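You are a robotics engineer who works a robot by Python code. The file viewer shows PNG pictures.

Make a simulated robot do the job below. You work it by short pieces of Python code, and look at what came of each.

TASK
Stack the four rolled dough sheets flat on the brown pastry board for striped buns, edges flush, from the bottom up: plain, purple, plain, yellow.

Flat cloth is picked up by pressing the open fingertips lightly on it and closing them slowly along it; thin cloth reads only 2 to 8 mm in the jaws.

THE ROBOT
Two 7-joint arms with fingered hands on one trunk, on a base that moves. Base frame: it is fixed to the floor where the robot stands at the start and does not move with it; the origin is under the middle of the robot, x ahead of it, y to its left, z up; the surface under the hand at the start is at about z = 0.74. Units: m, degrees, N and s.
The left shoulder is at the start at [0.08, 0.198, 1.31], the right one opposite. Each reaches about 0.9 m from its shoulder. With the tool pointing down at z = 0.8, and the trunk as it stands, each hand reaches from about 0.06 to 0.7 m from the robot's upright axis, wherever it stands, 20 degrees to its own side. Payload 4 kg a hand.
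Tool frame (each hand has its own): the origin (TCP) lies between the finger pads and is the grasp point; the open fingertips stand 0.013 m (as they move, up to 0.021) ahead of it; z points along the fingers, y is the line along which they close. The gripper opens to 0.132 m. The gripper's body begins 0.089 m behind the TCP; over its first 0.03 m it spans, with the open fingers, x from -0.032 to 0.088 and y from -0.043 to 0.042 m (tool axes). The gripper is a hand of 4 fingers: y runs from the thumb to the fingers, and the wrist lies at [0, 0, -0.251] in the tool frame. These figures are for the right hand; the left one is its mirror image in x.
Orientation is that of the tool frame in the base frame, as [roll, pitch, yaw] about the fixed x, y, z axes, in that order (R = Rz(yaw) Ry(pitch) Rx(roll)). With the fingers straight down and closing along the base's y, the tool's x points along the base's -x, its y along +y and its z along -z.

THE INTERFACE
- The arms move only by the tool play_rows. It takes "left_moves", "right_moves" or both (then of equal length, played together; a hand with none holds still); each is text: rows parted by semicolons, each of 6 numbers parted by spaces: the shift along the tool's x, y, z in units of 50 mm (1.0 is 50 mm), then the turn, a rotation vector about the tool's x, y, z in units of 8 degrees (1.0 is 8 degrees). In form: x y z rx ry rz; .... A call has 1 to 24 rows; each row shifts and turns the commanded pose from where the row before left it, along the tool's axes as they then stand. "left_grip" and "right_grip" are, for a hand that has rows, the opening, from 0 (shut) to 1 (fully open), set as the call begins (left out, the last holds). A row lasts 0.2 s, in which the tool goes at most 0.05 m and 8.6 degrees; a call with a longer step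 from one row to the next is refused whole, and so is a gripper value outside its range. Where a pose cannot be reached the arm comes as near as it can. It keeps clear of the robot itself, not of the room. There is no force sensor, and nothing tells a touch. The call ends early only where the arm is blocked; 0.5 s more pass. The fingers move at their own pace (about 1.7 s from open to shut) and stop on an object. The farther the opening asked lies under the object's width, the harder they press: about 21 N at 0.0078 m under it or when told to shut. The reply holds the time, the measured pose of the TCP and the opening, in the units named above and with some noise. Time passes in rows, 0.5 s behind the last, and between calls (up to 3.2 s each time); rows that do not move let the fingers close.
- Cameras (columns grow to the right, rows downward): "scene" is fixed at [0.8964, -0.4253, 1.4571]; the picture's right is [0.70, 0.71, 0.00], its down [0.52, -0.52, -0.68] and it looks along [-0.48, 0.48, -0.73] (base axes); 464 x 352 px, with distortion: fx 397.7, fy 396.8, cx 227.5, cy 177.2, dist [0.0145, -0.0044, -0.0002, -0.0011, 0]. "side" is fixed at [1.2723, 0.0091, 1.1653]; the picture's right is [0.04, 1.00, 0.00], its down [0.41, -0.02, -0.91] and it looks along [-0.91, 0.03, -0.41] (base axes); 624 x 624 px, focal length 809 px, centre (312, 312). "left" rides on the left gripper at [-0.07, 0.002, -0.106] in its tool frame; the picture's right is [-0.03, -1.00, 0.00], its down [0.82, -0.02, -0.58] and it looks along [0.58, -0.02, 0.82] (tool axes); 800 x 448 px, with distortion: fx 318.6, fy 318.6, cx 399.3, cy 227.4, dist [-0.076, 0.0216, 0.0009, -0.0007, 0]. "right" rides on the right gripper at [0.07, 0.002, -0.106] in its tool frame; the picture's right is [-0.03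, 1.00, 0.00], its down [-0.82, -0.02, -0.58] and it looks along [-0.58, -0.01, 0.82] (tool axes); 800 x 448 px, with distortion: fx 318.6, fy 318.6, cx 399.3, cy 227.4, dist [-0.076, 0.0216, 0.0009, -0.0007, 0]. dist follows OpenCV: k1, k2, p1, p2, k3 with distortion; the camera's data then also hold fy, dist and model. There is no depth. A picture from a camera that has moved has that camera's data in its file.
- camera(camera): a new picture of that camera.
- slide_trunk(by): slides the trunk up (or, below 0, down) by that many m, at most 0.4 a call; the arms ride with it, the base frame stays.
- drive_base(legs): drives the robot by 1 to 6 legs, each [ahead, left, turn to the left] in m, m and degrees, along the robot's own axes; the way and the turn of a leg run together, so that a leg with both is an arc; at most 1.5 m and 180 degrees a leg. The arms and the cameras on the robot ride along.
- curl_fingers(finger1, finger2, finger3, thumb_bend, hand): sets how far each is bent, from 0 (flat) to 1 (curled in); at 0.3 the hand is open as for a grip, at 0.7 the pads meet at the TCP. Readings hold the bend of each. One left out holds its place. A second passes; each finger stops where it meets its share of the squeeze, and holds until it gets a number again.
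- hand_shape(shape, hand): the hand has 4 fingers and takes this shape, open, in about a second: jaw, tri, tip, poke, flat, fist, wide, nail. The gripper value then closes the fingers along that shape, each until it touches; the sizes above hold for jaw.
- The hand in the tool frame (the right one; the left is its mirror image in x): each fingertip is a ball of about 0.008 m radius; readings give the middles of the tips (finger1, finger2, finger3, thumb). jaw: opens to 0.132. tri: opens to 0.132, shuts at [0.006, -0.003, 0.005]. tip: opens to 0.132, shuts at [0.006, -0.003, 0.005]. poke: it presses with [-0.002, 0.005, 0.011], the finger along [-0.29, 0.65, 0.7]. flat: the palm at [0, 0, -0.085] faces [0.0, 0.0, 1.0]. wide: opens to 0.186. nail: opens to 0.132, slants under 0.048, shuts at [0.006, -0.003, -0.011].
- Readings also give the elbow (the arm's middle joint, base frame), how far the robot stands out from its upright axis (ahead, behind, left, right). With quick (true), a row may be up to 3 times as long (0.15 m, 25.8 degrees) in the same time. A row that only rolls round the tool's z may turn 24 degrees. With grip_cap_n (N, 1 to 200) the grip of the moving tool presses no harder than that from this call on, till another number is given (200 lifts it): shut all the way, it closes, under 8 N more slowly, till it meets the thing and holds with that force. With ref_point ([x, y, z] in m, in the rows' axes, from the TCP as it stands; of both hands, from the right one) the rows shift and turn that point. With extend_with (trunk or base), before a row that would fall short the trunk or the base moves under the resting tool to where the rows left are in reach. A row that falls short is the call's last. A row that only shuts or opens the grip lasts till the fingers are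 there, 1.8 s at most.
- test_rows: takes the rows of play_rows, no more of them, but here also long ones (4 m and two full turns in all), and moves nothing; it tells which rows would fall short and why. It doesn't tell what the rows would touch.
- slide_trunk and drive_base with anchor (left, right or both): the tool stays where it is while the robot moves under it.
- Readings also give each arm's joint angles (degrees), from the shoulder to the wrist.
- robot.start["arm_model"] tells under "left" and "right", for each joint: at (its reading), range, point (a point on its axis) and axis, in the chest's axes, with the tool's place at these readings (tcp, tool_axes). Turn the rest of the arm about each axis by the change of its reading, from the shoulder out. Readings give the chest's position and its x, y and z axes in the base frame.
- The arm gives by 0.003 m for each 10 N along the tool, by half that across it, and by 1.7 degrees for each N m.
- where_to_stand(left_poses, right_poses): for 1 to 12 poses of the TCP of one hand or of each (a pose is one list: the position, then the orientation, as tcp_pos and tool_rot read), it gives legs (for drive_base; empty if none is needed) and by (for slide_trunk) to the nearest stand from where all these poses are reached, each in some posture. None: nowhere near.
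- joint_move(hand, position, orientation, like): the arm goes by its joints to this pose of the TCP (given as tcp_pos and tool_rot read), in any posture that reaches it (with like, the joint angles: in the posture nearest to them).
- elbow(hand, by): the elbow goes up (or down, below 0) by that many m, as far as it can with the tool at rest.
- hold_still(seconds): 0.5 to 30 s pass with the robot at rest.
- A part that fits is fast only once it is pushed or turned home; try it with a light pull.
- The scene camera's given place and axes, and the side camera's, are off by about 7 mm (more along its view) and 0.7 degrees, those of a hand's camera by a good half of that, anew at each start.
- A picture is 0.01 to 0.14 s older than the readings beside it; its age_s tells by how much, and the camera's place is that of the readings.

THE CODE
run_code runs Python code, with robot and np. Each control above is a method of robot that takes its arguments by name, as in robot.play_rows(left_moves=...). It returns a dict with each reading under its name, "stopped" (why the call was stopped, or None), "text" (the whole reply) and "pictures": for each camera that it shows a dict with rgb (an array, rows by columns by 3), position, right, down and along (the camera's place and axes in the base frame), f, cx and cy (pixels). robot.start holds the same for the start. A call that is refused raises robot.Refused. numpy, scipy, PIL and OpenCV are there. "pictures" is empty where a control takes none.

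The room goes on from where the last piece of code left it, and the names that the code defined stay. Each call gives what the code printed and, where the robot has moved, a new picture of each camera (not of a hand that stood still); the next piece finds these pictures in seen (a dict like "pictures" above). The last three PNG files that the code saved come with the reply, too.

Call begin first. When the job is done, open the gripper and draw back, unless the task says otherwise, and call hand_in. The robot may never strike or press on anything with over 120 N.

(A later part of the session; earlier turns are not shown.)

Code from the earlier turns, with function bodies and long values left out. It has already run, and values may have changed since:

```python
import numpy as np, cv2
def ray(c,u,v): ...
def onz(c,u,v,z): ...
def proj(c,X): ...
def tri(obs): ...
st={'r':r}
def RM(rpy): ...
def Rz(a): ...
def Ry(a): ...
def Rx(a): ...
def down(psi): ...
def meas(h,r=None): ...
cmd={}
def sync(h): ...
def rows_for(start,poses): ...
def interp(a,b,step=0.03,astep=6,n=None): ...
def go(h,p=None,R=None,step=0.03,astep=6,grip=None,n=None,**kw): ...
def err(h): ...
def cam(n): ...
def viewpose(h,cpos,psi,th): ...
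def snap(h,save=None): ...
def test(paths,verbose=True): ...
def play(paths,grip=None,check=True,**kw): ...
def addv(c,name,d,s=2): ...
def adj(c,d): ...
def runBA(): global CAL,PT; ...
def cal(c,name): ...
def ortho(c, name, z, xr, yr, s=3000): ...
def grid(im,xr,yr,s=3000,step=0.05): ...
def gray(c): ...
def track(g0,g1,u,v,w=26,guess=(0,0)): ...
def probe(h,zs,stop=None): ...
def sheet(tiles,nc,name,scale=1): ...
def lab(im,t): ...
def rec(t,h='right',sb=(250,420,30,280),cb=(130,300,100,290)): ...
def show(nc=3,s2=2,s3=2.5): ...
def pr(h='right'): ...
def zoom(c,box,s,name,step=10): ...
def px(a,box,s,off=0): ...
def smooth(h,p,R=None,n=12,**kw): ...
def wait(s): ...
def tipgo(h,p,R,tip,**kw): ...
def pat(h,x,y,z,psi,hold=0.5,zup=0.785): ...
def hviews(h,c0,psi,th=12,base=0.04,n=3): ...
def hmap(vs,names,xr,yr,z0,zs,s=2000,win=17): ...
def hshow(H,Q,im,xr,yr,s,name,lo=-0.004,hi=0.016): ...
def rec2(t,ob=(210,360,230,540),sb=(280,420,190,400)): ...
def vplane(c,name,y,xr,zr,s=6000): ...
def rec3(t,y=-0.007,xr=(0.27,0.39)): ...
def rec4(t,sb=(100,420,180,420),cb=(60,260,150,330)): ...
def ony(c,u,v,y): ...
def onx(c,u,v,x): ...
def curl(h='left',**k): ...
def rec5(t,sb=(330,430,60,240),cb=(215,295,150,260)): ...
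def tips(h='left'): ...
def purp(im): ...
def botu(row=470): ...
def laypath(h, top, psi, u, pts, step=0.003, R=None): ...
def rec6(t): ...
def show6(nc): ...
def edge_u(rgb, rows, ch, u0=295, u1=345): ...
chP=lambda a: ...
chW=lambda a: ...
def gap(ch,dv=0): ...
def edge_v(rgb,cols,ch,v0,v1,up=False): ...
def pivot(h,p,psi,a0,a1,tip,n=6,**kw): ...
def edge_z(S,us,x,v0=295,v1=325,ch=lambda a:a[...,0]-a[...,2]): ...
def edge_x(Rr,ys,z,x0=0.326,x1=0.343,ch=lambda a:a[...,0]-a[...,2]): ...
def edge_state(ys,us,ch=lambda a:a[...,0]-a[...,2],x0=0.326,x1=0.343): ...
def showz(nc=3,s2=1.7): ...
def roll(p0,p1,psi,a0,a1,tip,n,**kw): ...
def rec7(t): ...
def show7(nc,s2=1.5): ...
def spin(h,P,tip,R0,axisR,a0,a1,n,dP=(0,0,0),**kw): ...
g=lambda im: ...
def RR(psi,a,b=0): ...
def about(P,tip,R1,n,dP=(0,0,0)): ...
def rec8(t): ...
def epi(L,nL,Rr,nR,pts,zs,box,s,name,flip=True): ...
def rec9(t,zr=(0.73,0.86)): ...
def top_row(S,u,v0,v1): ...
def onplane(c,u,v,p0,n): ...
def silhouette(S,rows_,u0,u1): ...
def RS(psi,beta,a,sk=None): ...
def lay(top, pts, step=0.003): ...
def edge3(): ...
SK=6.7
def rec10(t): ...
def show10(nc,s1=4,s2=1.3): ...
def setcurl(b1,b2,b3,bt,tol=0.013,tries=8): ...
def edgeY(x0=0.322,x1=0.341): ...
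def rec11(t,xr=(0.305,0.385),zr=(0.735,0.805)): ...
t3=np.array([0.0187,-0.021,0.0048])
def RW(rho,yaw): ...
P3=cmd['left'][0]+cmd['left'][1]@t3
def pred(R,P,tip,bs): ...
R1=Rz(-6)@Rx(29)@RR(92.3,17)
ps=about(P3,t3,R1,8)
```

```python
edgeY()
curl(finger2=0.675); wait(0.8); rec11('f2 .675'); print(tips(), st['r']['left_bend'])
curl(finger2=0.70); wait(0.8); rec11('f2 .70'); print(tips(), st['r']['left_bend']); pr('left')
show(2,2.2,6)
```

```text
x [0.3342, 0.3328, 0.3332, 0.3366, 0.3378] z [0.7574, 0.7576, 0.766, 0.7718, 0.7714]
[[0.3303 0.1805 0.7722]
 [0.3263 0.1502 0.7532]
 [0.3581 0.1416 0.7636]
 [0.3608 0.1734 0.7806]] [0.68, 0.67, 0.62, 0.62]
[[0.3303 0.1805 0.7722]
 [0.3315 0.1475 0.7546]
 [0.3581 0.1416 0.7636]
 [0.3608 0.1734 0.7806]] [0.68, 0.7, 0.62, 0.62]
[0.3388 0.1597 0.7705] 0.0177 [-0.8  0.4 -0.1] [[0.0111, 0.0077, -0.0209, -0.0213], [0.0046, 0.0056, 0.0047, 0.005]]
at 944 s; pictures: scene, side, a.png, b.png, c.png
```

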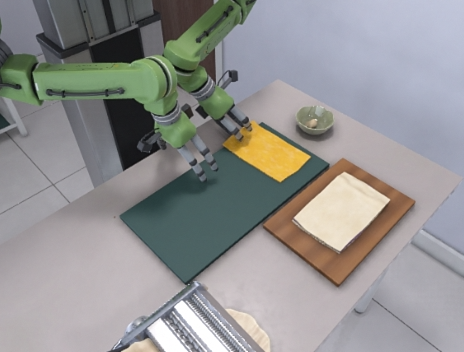

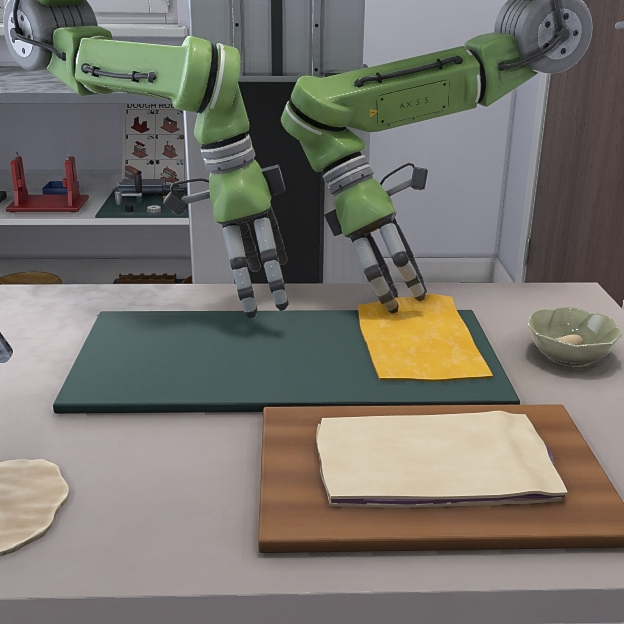

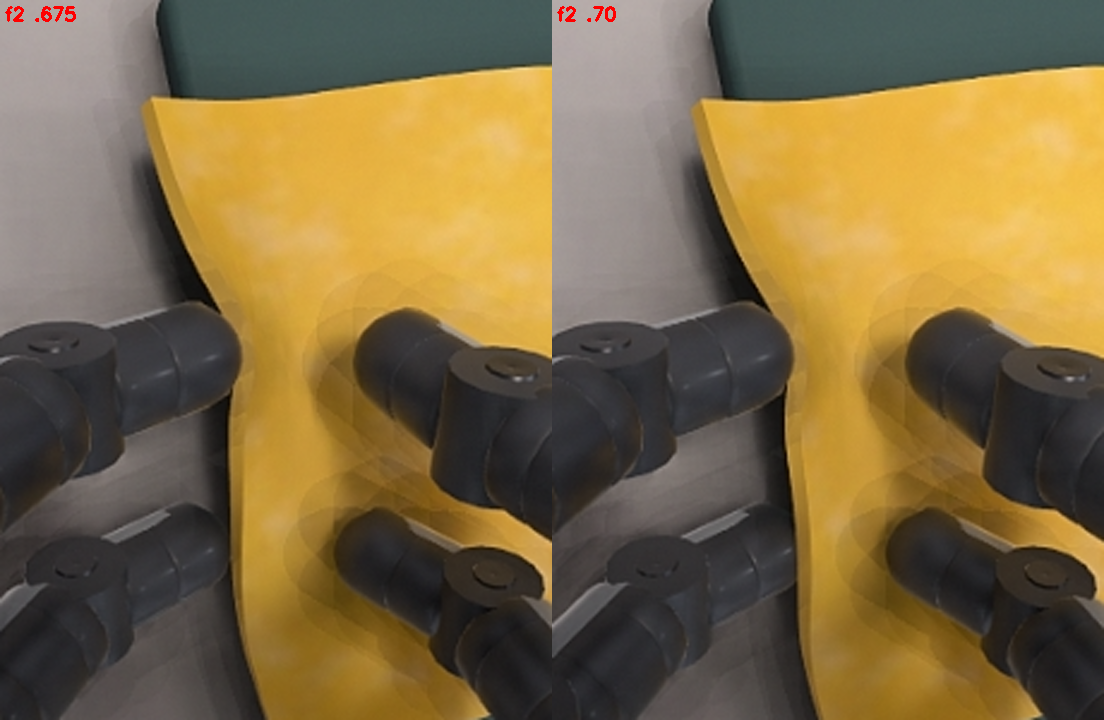

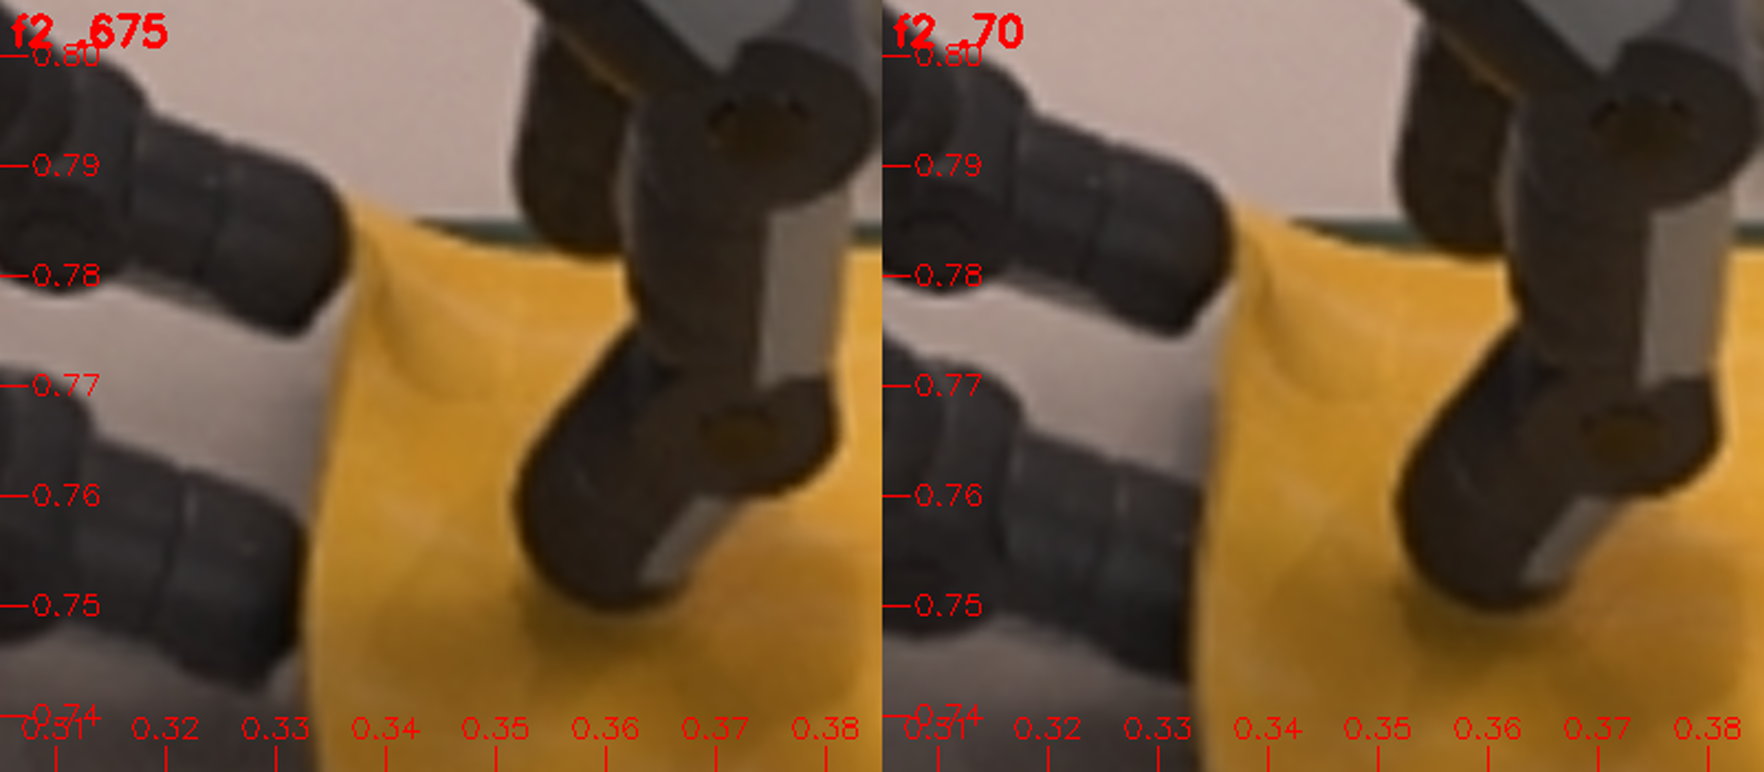

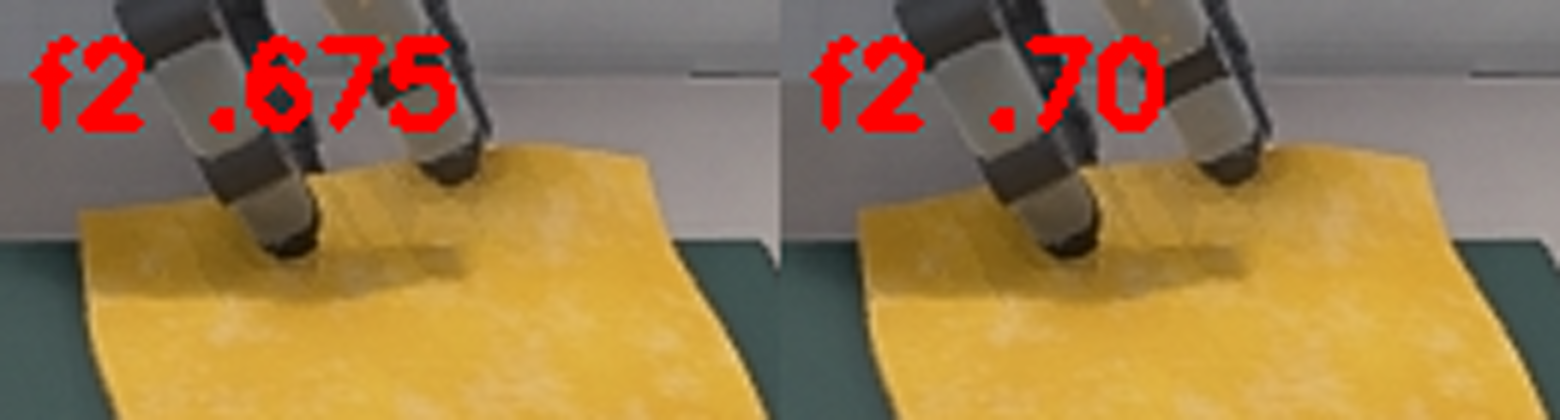

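```python
curl(finger2=0.72); wait(0.8); rec11('f2 .72'); print(tips(), st['r']['left_bend'])
R2=Rz(-6)@Rx(29)@RR(92.3,11)
play({'left':about(P3,t3,R2,5)}); rec11('a11'); print(tips()); pr('left')
show(2,2.2,6)
```

```text
[[0.3303 0.1805 0.7722]
 [0.3335 0.1458 0.7583]
 [0.3581 0.1416 0.7636]
 [0.3608 0.1734 0.7806]] [0.68, 0.72, 0.62, 0.62]
[[0.3288 0.1788 0.776 ]
 [0.3324 0.1444 0.7613]
 [0.3576 0.1415 0.7643]
 [0.3602 0.1732 0.7814]]
[0.3387 0.1586 0.7725] 0.0172 [-1.4  0.2  0.7] [[0.0111, 0.0045, -0.0209, -0.0213], [0.0046, 0.0025, 0.0047, 0.005]]
at 947 s; pictures: scene, left, side, a.png, b.png, c.png
```

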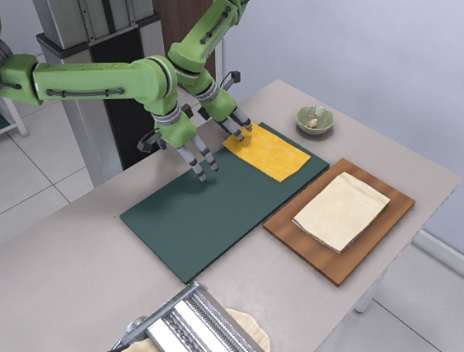

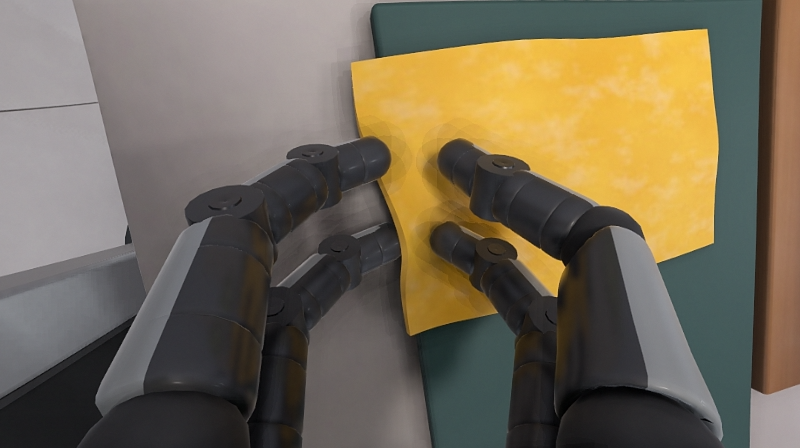

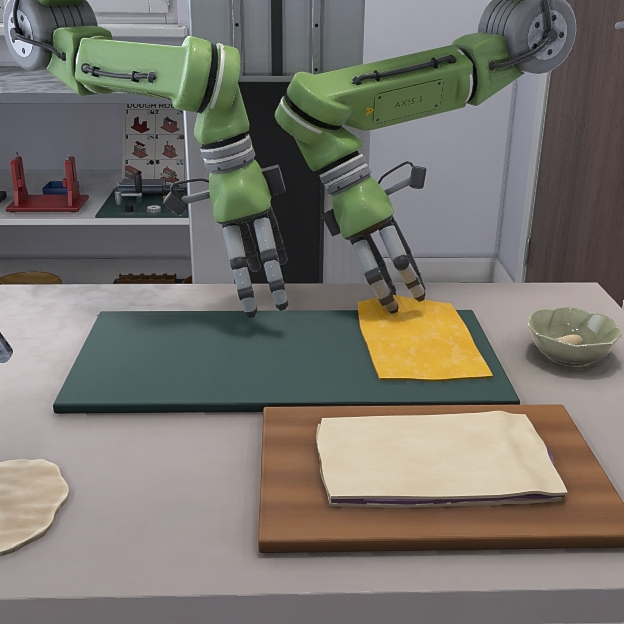

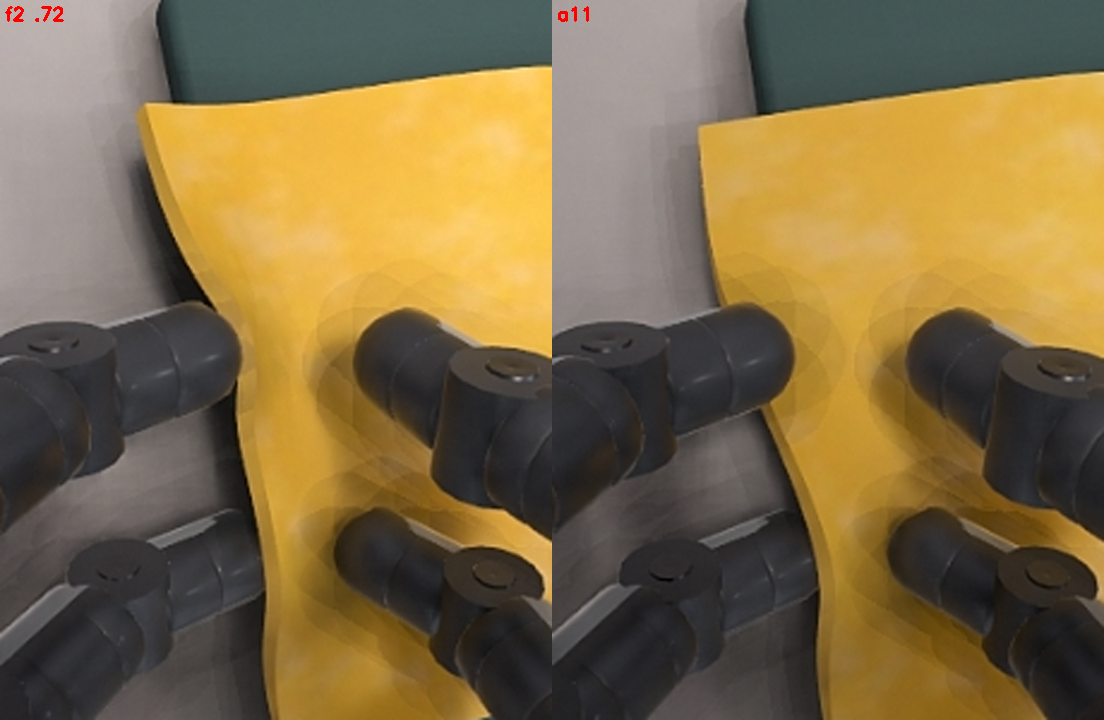

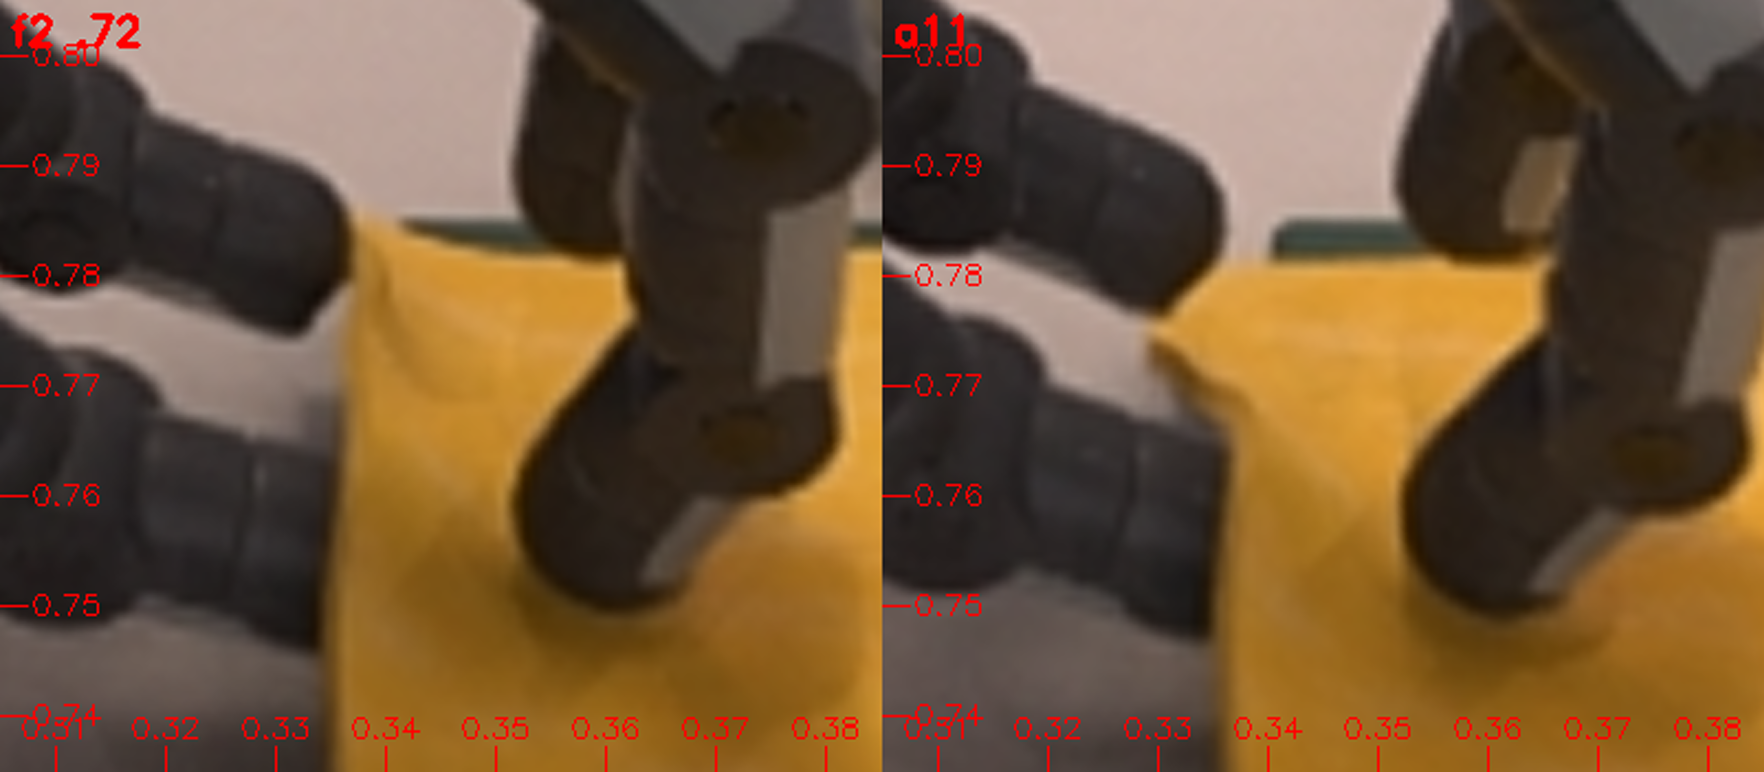

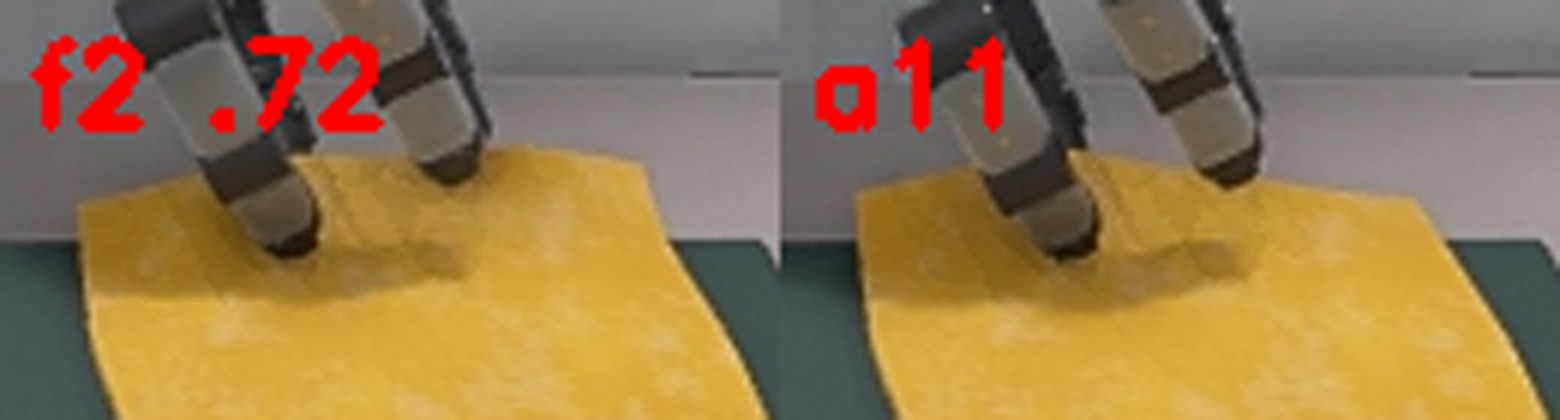

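```python
for b in (0.65,0.62,0.59,0.56):
    curl(finger1=b)
wait(0.8)
print(tips(), st['r']['left_bend'], st['r']['left_fingertips'])
t2=np.array(st['r']['left_fingertips'][1]); P2=cmd['left'][0]+cmd['left'][1]@t2; print(P2)
R3=Rz(-2)@Rx(15)@RR(92.3,18)
play({'left':about(P2,t2,R3,8,dP=(0.002,-0.001,0.0008))}); rec11('unroll'); print(tips()); pr('left')
show(2,2.2,6)
```

```text
[[0.3093 0.183  0.7714]
 [0.3322 0.1444 0.7613]
 [0.3591 0.1414 0.7647]
 [0.36   0.1732 0.7814]] [0.56, 0.72, 0.62, 0.62] [[-0.0186, 0.0313, 0.0058], [0.0186, 0.0045, 0.0025], [0.0179, -0.0227, 0.0047], [-0.0179, -0.0213, 0.005]]
[0.33393555 0.14422898 0.76046603]
[[0.3111 0.1828 0.7587]
 [0.3354 0.1438 0.7603]
 [0.3609 0.1421 0.766 ]
 [0.3607 0.1776 0.7754]]
[0.3393 0.1602 0.7698] 0.0369 [-0.4  0.6 -1. ] [[0.0313, 0.0045, -0.0215, -0.0213], [0.0058, 0.0025, 0.005, 0.005]]
at 954 s; pictures: scene, left, side, a.png, b.png, c.png
```

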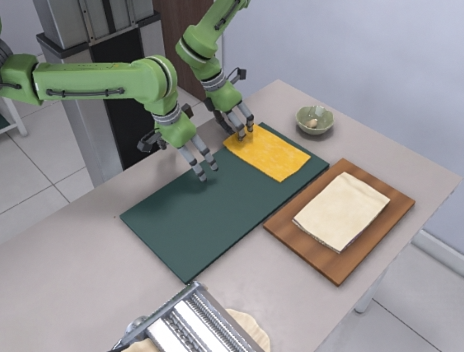

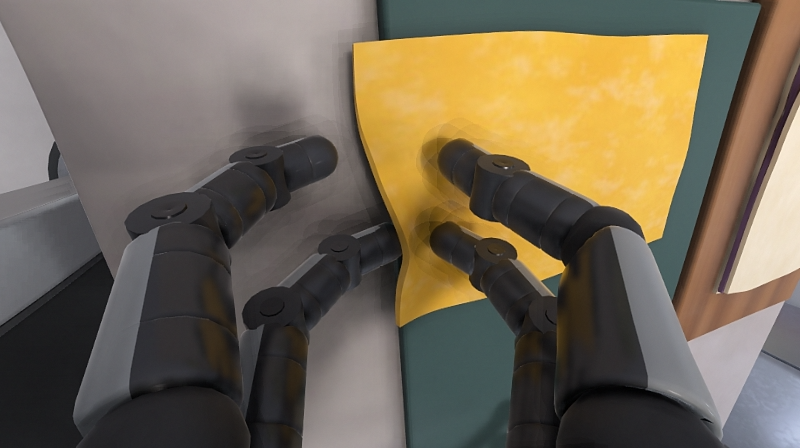

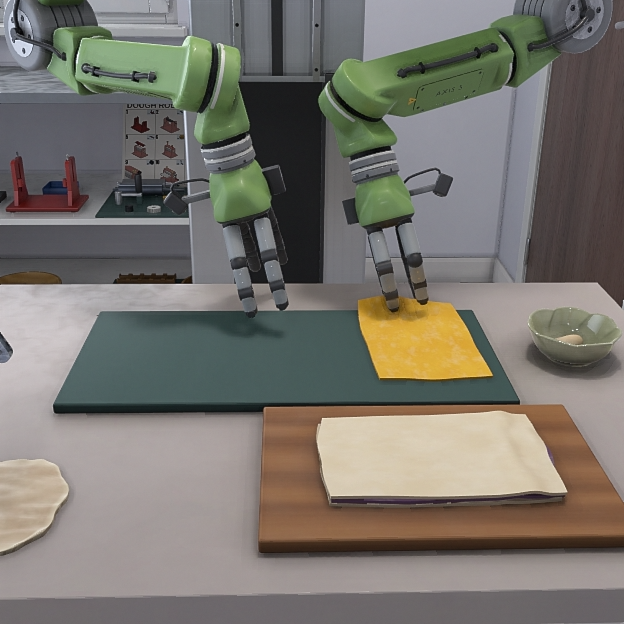

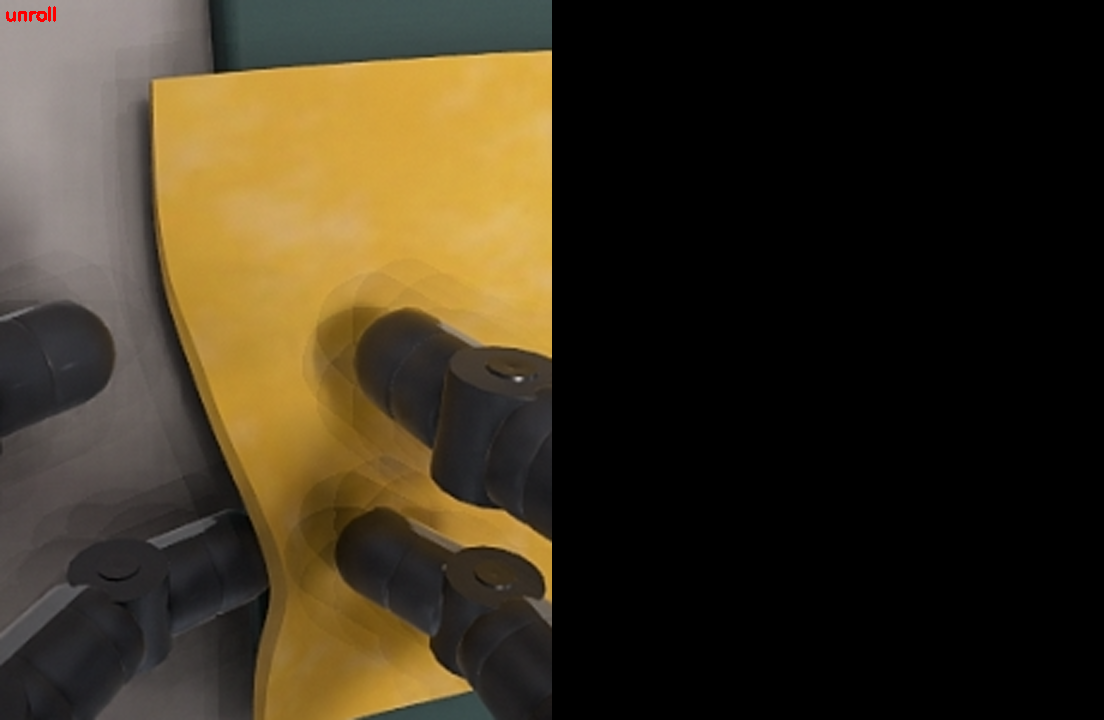

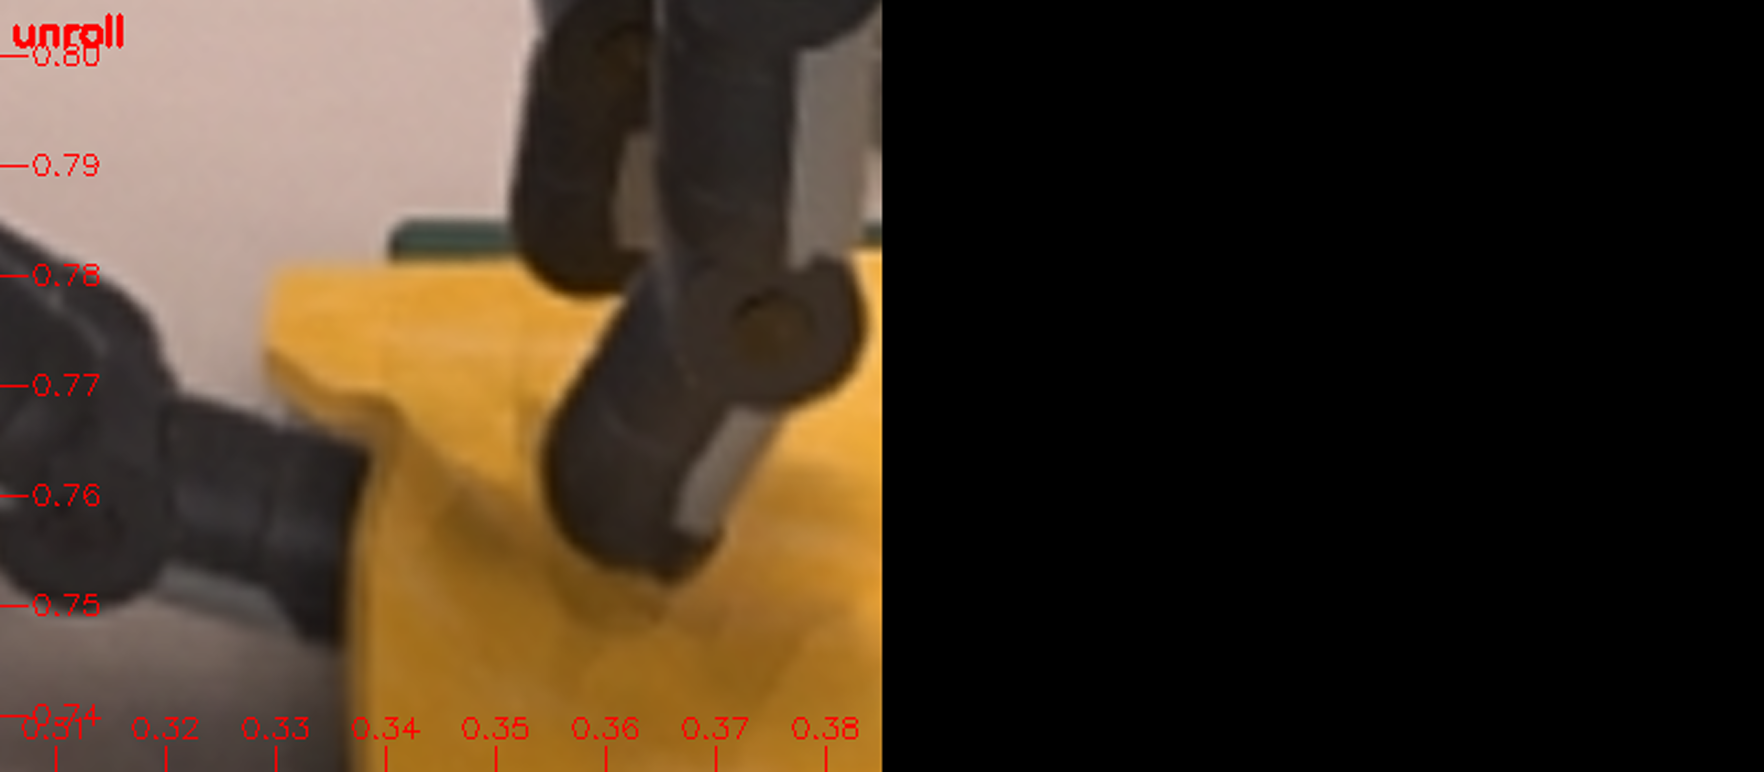

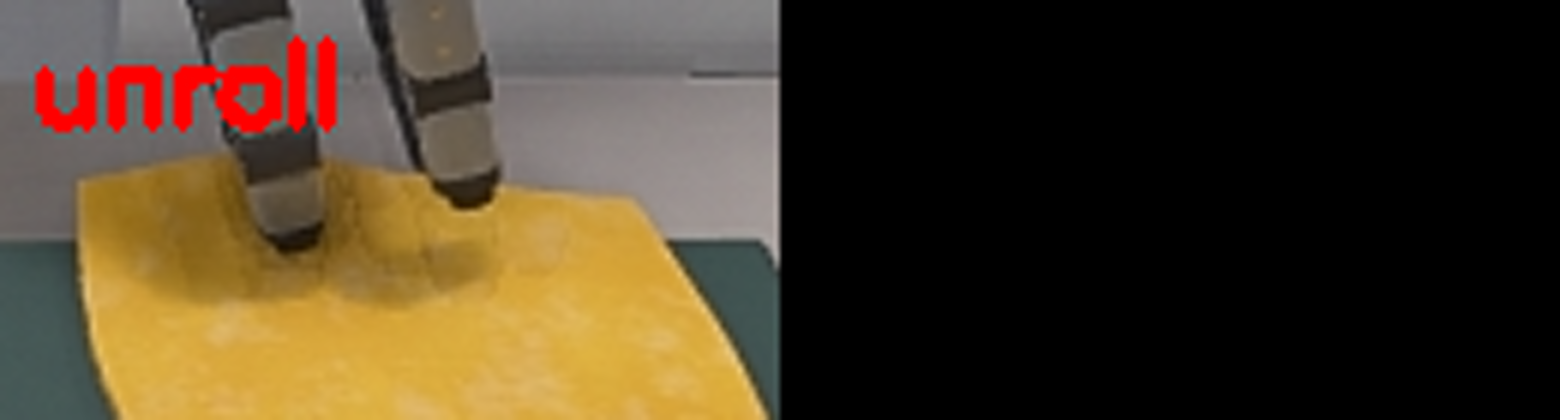

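```python
for b in (0.60,0.58,0.56,0.54):
    curl(finger3=b,thumb_bend=b)
wait(0.6); print(tips(), st['r']['left_bend'], st['r']['left_fingertips'])
curl(finger2=0.74); wait(0.6); rec11('f2 .74'); print(tips(), st['r']['left_bend'], st['r']['left_fingertips'])
curl(finger2=0.76); wait(0.6); rec11('f2 .76'); print(tips(), st['r']['left_bend'], st['r']['left_fingertips'])
edgeY(0.322,0.350)
show(2,2.2,6)
```

```text
[[0.3111 0.1828 0.7587]
 [0.3354 0.1438 0.7603]
 [0.373  0.1422 0.7705]
 [0.3726 0.177  0.7799]] [0.56, 0.72, 0.54, 0.54] [[-0.0186, 0.0313, 0.0058], [0.0186, 0.0045, 0.0025], [0.0175, -0.0344, 0.0048], [-0.0185, -0.034, 0.0046]]
[[0.3111 0.1829 0.7586]
 [0.3378 0.1434 0.7623]
 [0.373  0.1423 0.7704]
 [0.3726 0.1771 0.7798]] [0.56, 0.74, 0.54, 0.54] [[-0.0186, 0.0313, 0.0058], [0.0186, 0.0016, 0.0012], [0.0175, -0.0344, 0.0048], [-0.0185, -0.034, 0.0046]]
[[0.3111 0.1829 0.7586]
 [0.3399 0.1425 0.767 ]
 [0.373  0.1423 0.7704]
 [0.3726 0.1771 0.7798]] [0.56, 0.76, 0.54, 0.54] [[-0.0186, 0.0313, 0.0058], [0.0182, -0.0019, -0.0026], [0.0175, -0.0344, 0.0048], [-0.0185, -0.034, 0.0046]]
x [0.3454, 0.3444, 0.3408, 0.3352, 0.3296] z [0.7765, 0.7516, 0.7749, 0.7656, 0.7599]
at 961 s; pictures: scene, left, side, a.png, b.png, c.png
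```

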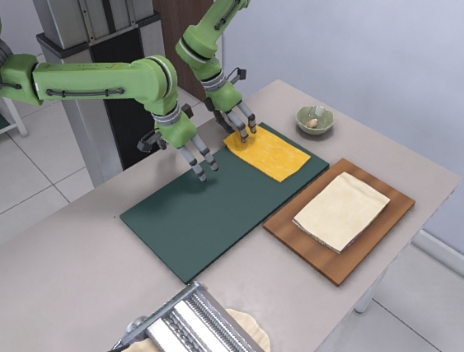

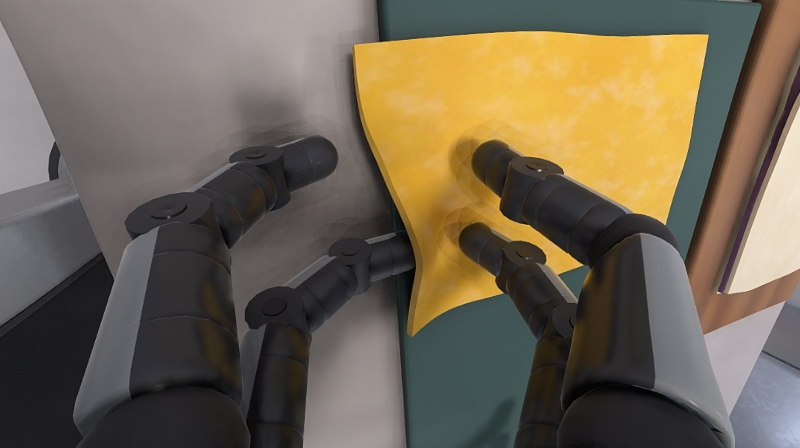

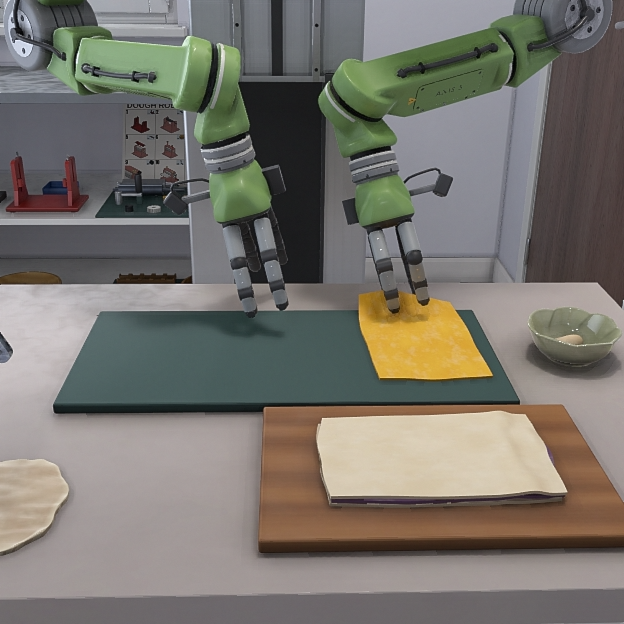

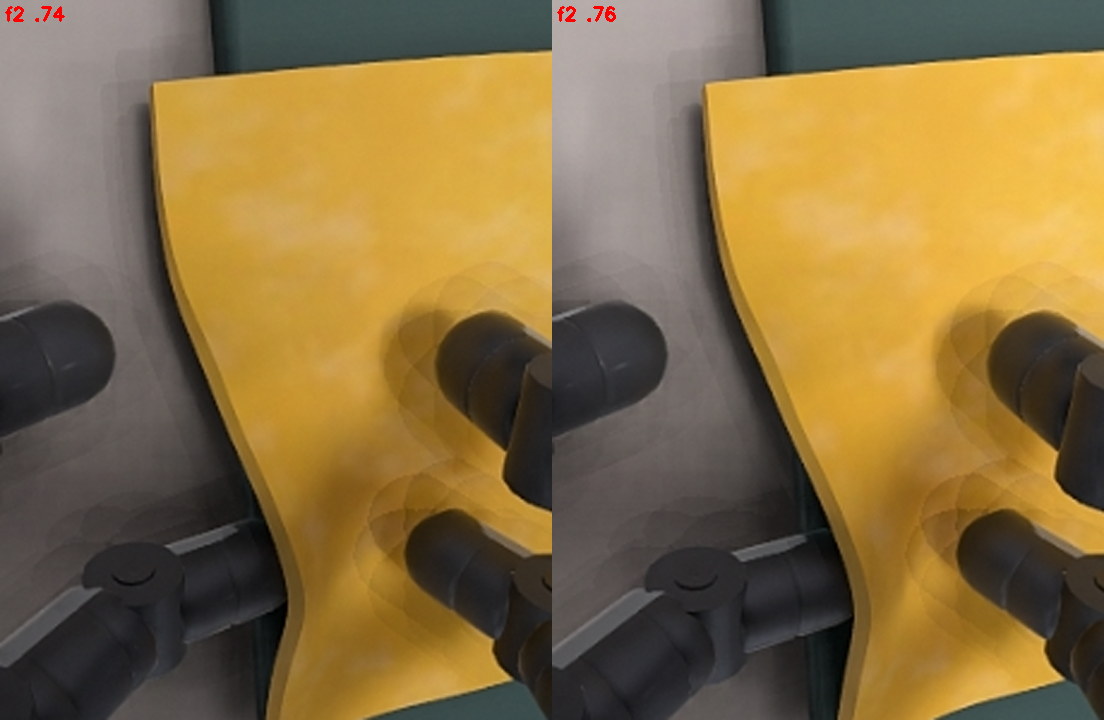

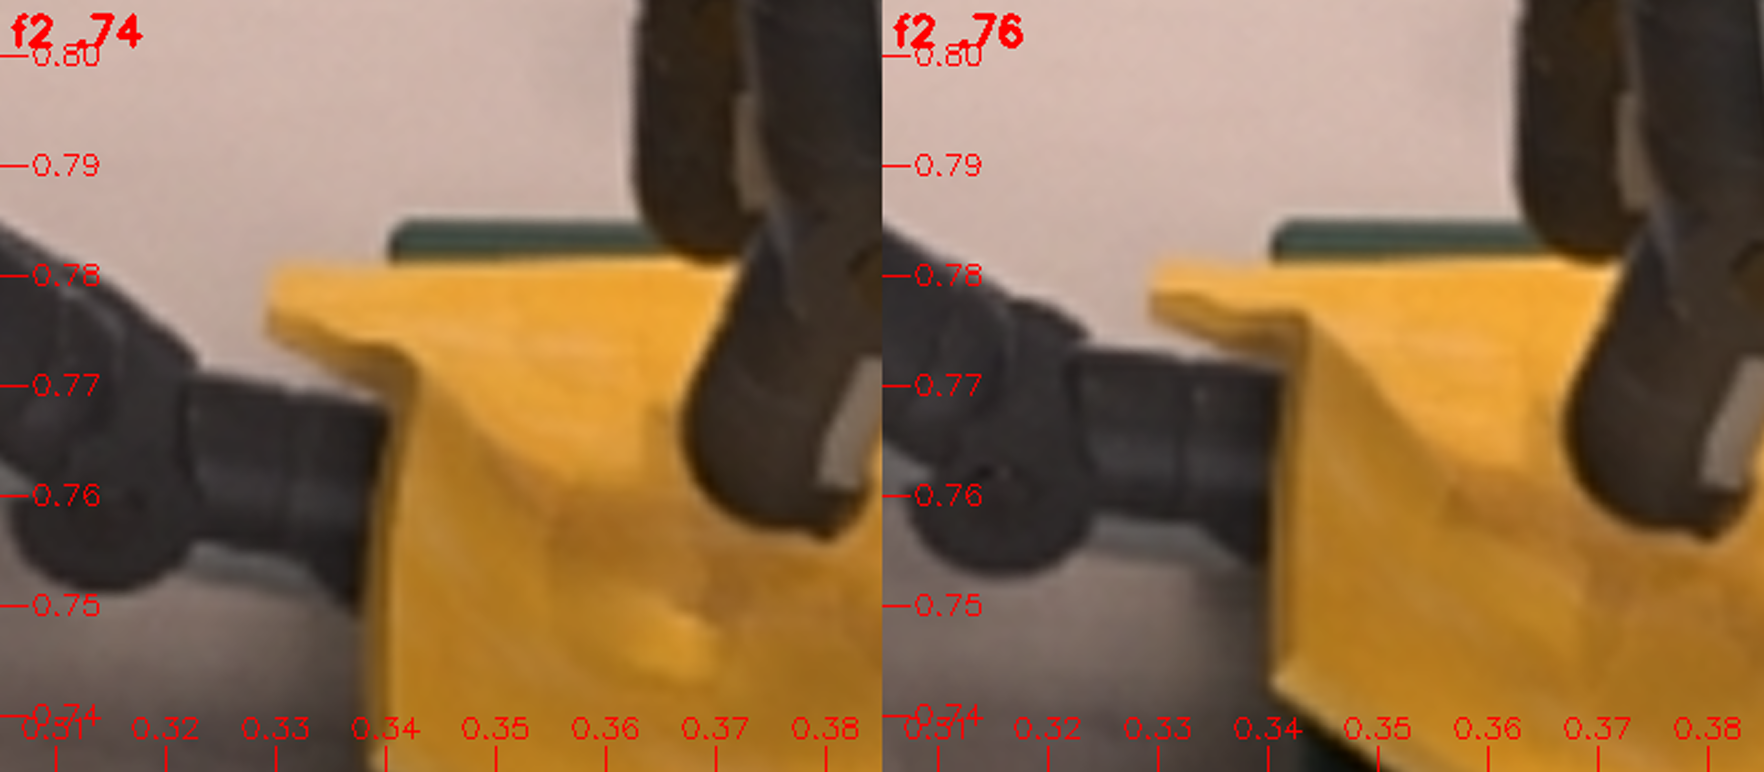

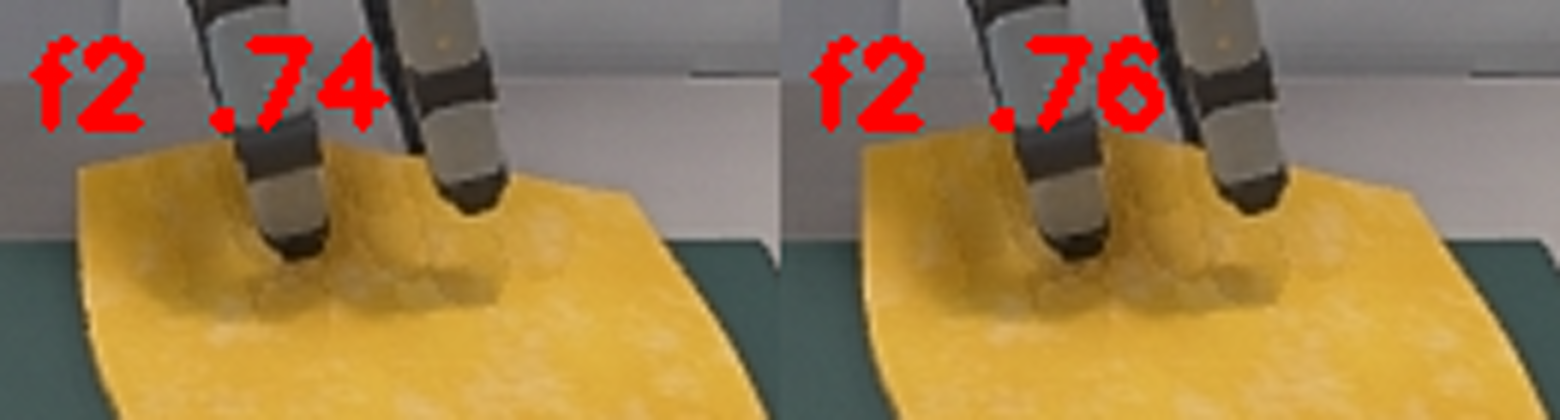

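```python
curl(finger2=0.78,finger1=0.585); curl(finger1=0.61); wait(0.6); print(tips(), st['r']['left_bend'], st['r']['left_fingertips'])
t2=np.array(st['r']['left_fingertips'][1]); t1=np.array(st['r']['left_fingertips'][0]); P2=cmd['left'][0]+cmd['left'][1]@t2; print(P2)
R4=RR(92.3,18)
ps=about(P2,t2,R4,8,dP=(0.0,0.0,0.0012)); print(ps[-1][0]+R4@t1, test({'left':ps})[0])
play({'left':ps}); rec11('level'); print(tips()); pr('left')
edgeY(0.322,0.350)
curl(finger1=0.64); curl(finger1=0.665); wait(0.6); rec11('f1 .665'); print(tips())
show(2,2.2,6)
```

```text
[[0.3182 0.1812 0.762 ]
 [0.3415 0.1416 0.7696]
 [0.373  0.1422 0.7704]
 [0.3726 0.177  0.7798]] [0.61, 0.78, 0.54, 0.54] [[-0.018, 0.0234, 0.0045], [0.0183, -0.0043, -0.0047], [0.0175, -0.0344, 0.0048], [-0.0185, -0.034, 0.0046]]
[0.34199121 0.14106794 0.77064841]
[0.31705205 0.17639554 0.75453892] True
[[0.3164 0.1765 0.7549]
 [0.341  0.1409 0.7722]
 [0.3725 0.1426 0.7725]
 [0.371  0.1786 0.7725]]
[0.3386 0.1592 0.766 ] 0.0421 [-0.8 -0.1  0.4] [[0.0234, -0.0043, -0.0344, -0.034], [0.0045, -0.0047, 0.0048, 0.0046]]
x [0.3444, 0.3434, 0.348, 0.348, 0.3284] z [0.7731, 0.752, 0.7633, 0.769, 0.7584]
[[0.3237 0.1771 0.7564]
 [0.3409 0.1411 0.7721]
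 [0.3724 0.1428 0.7724]
 [0.3709 0.1788 0.7724]]
at 968 s; pictures: scene, left, side, a.png, b.png, c.png
```

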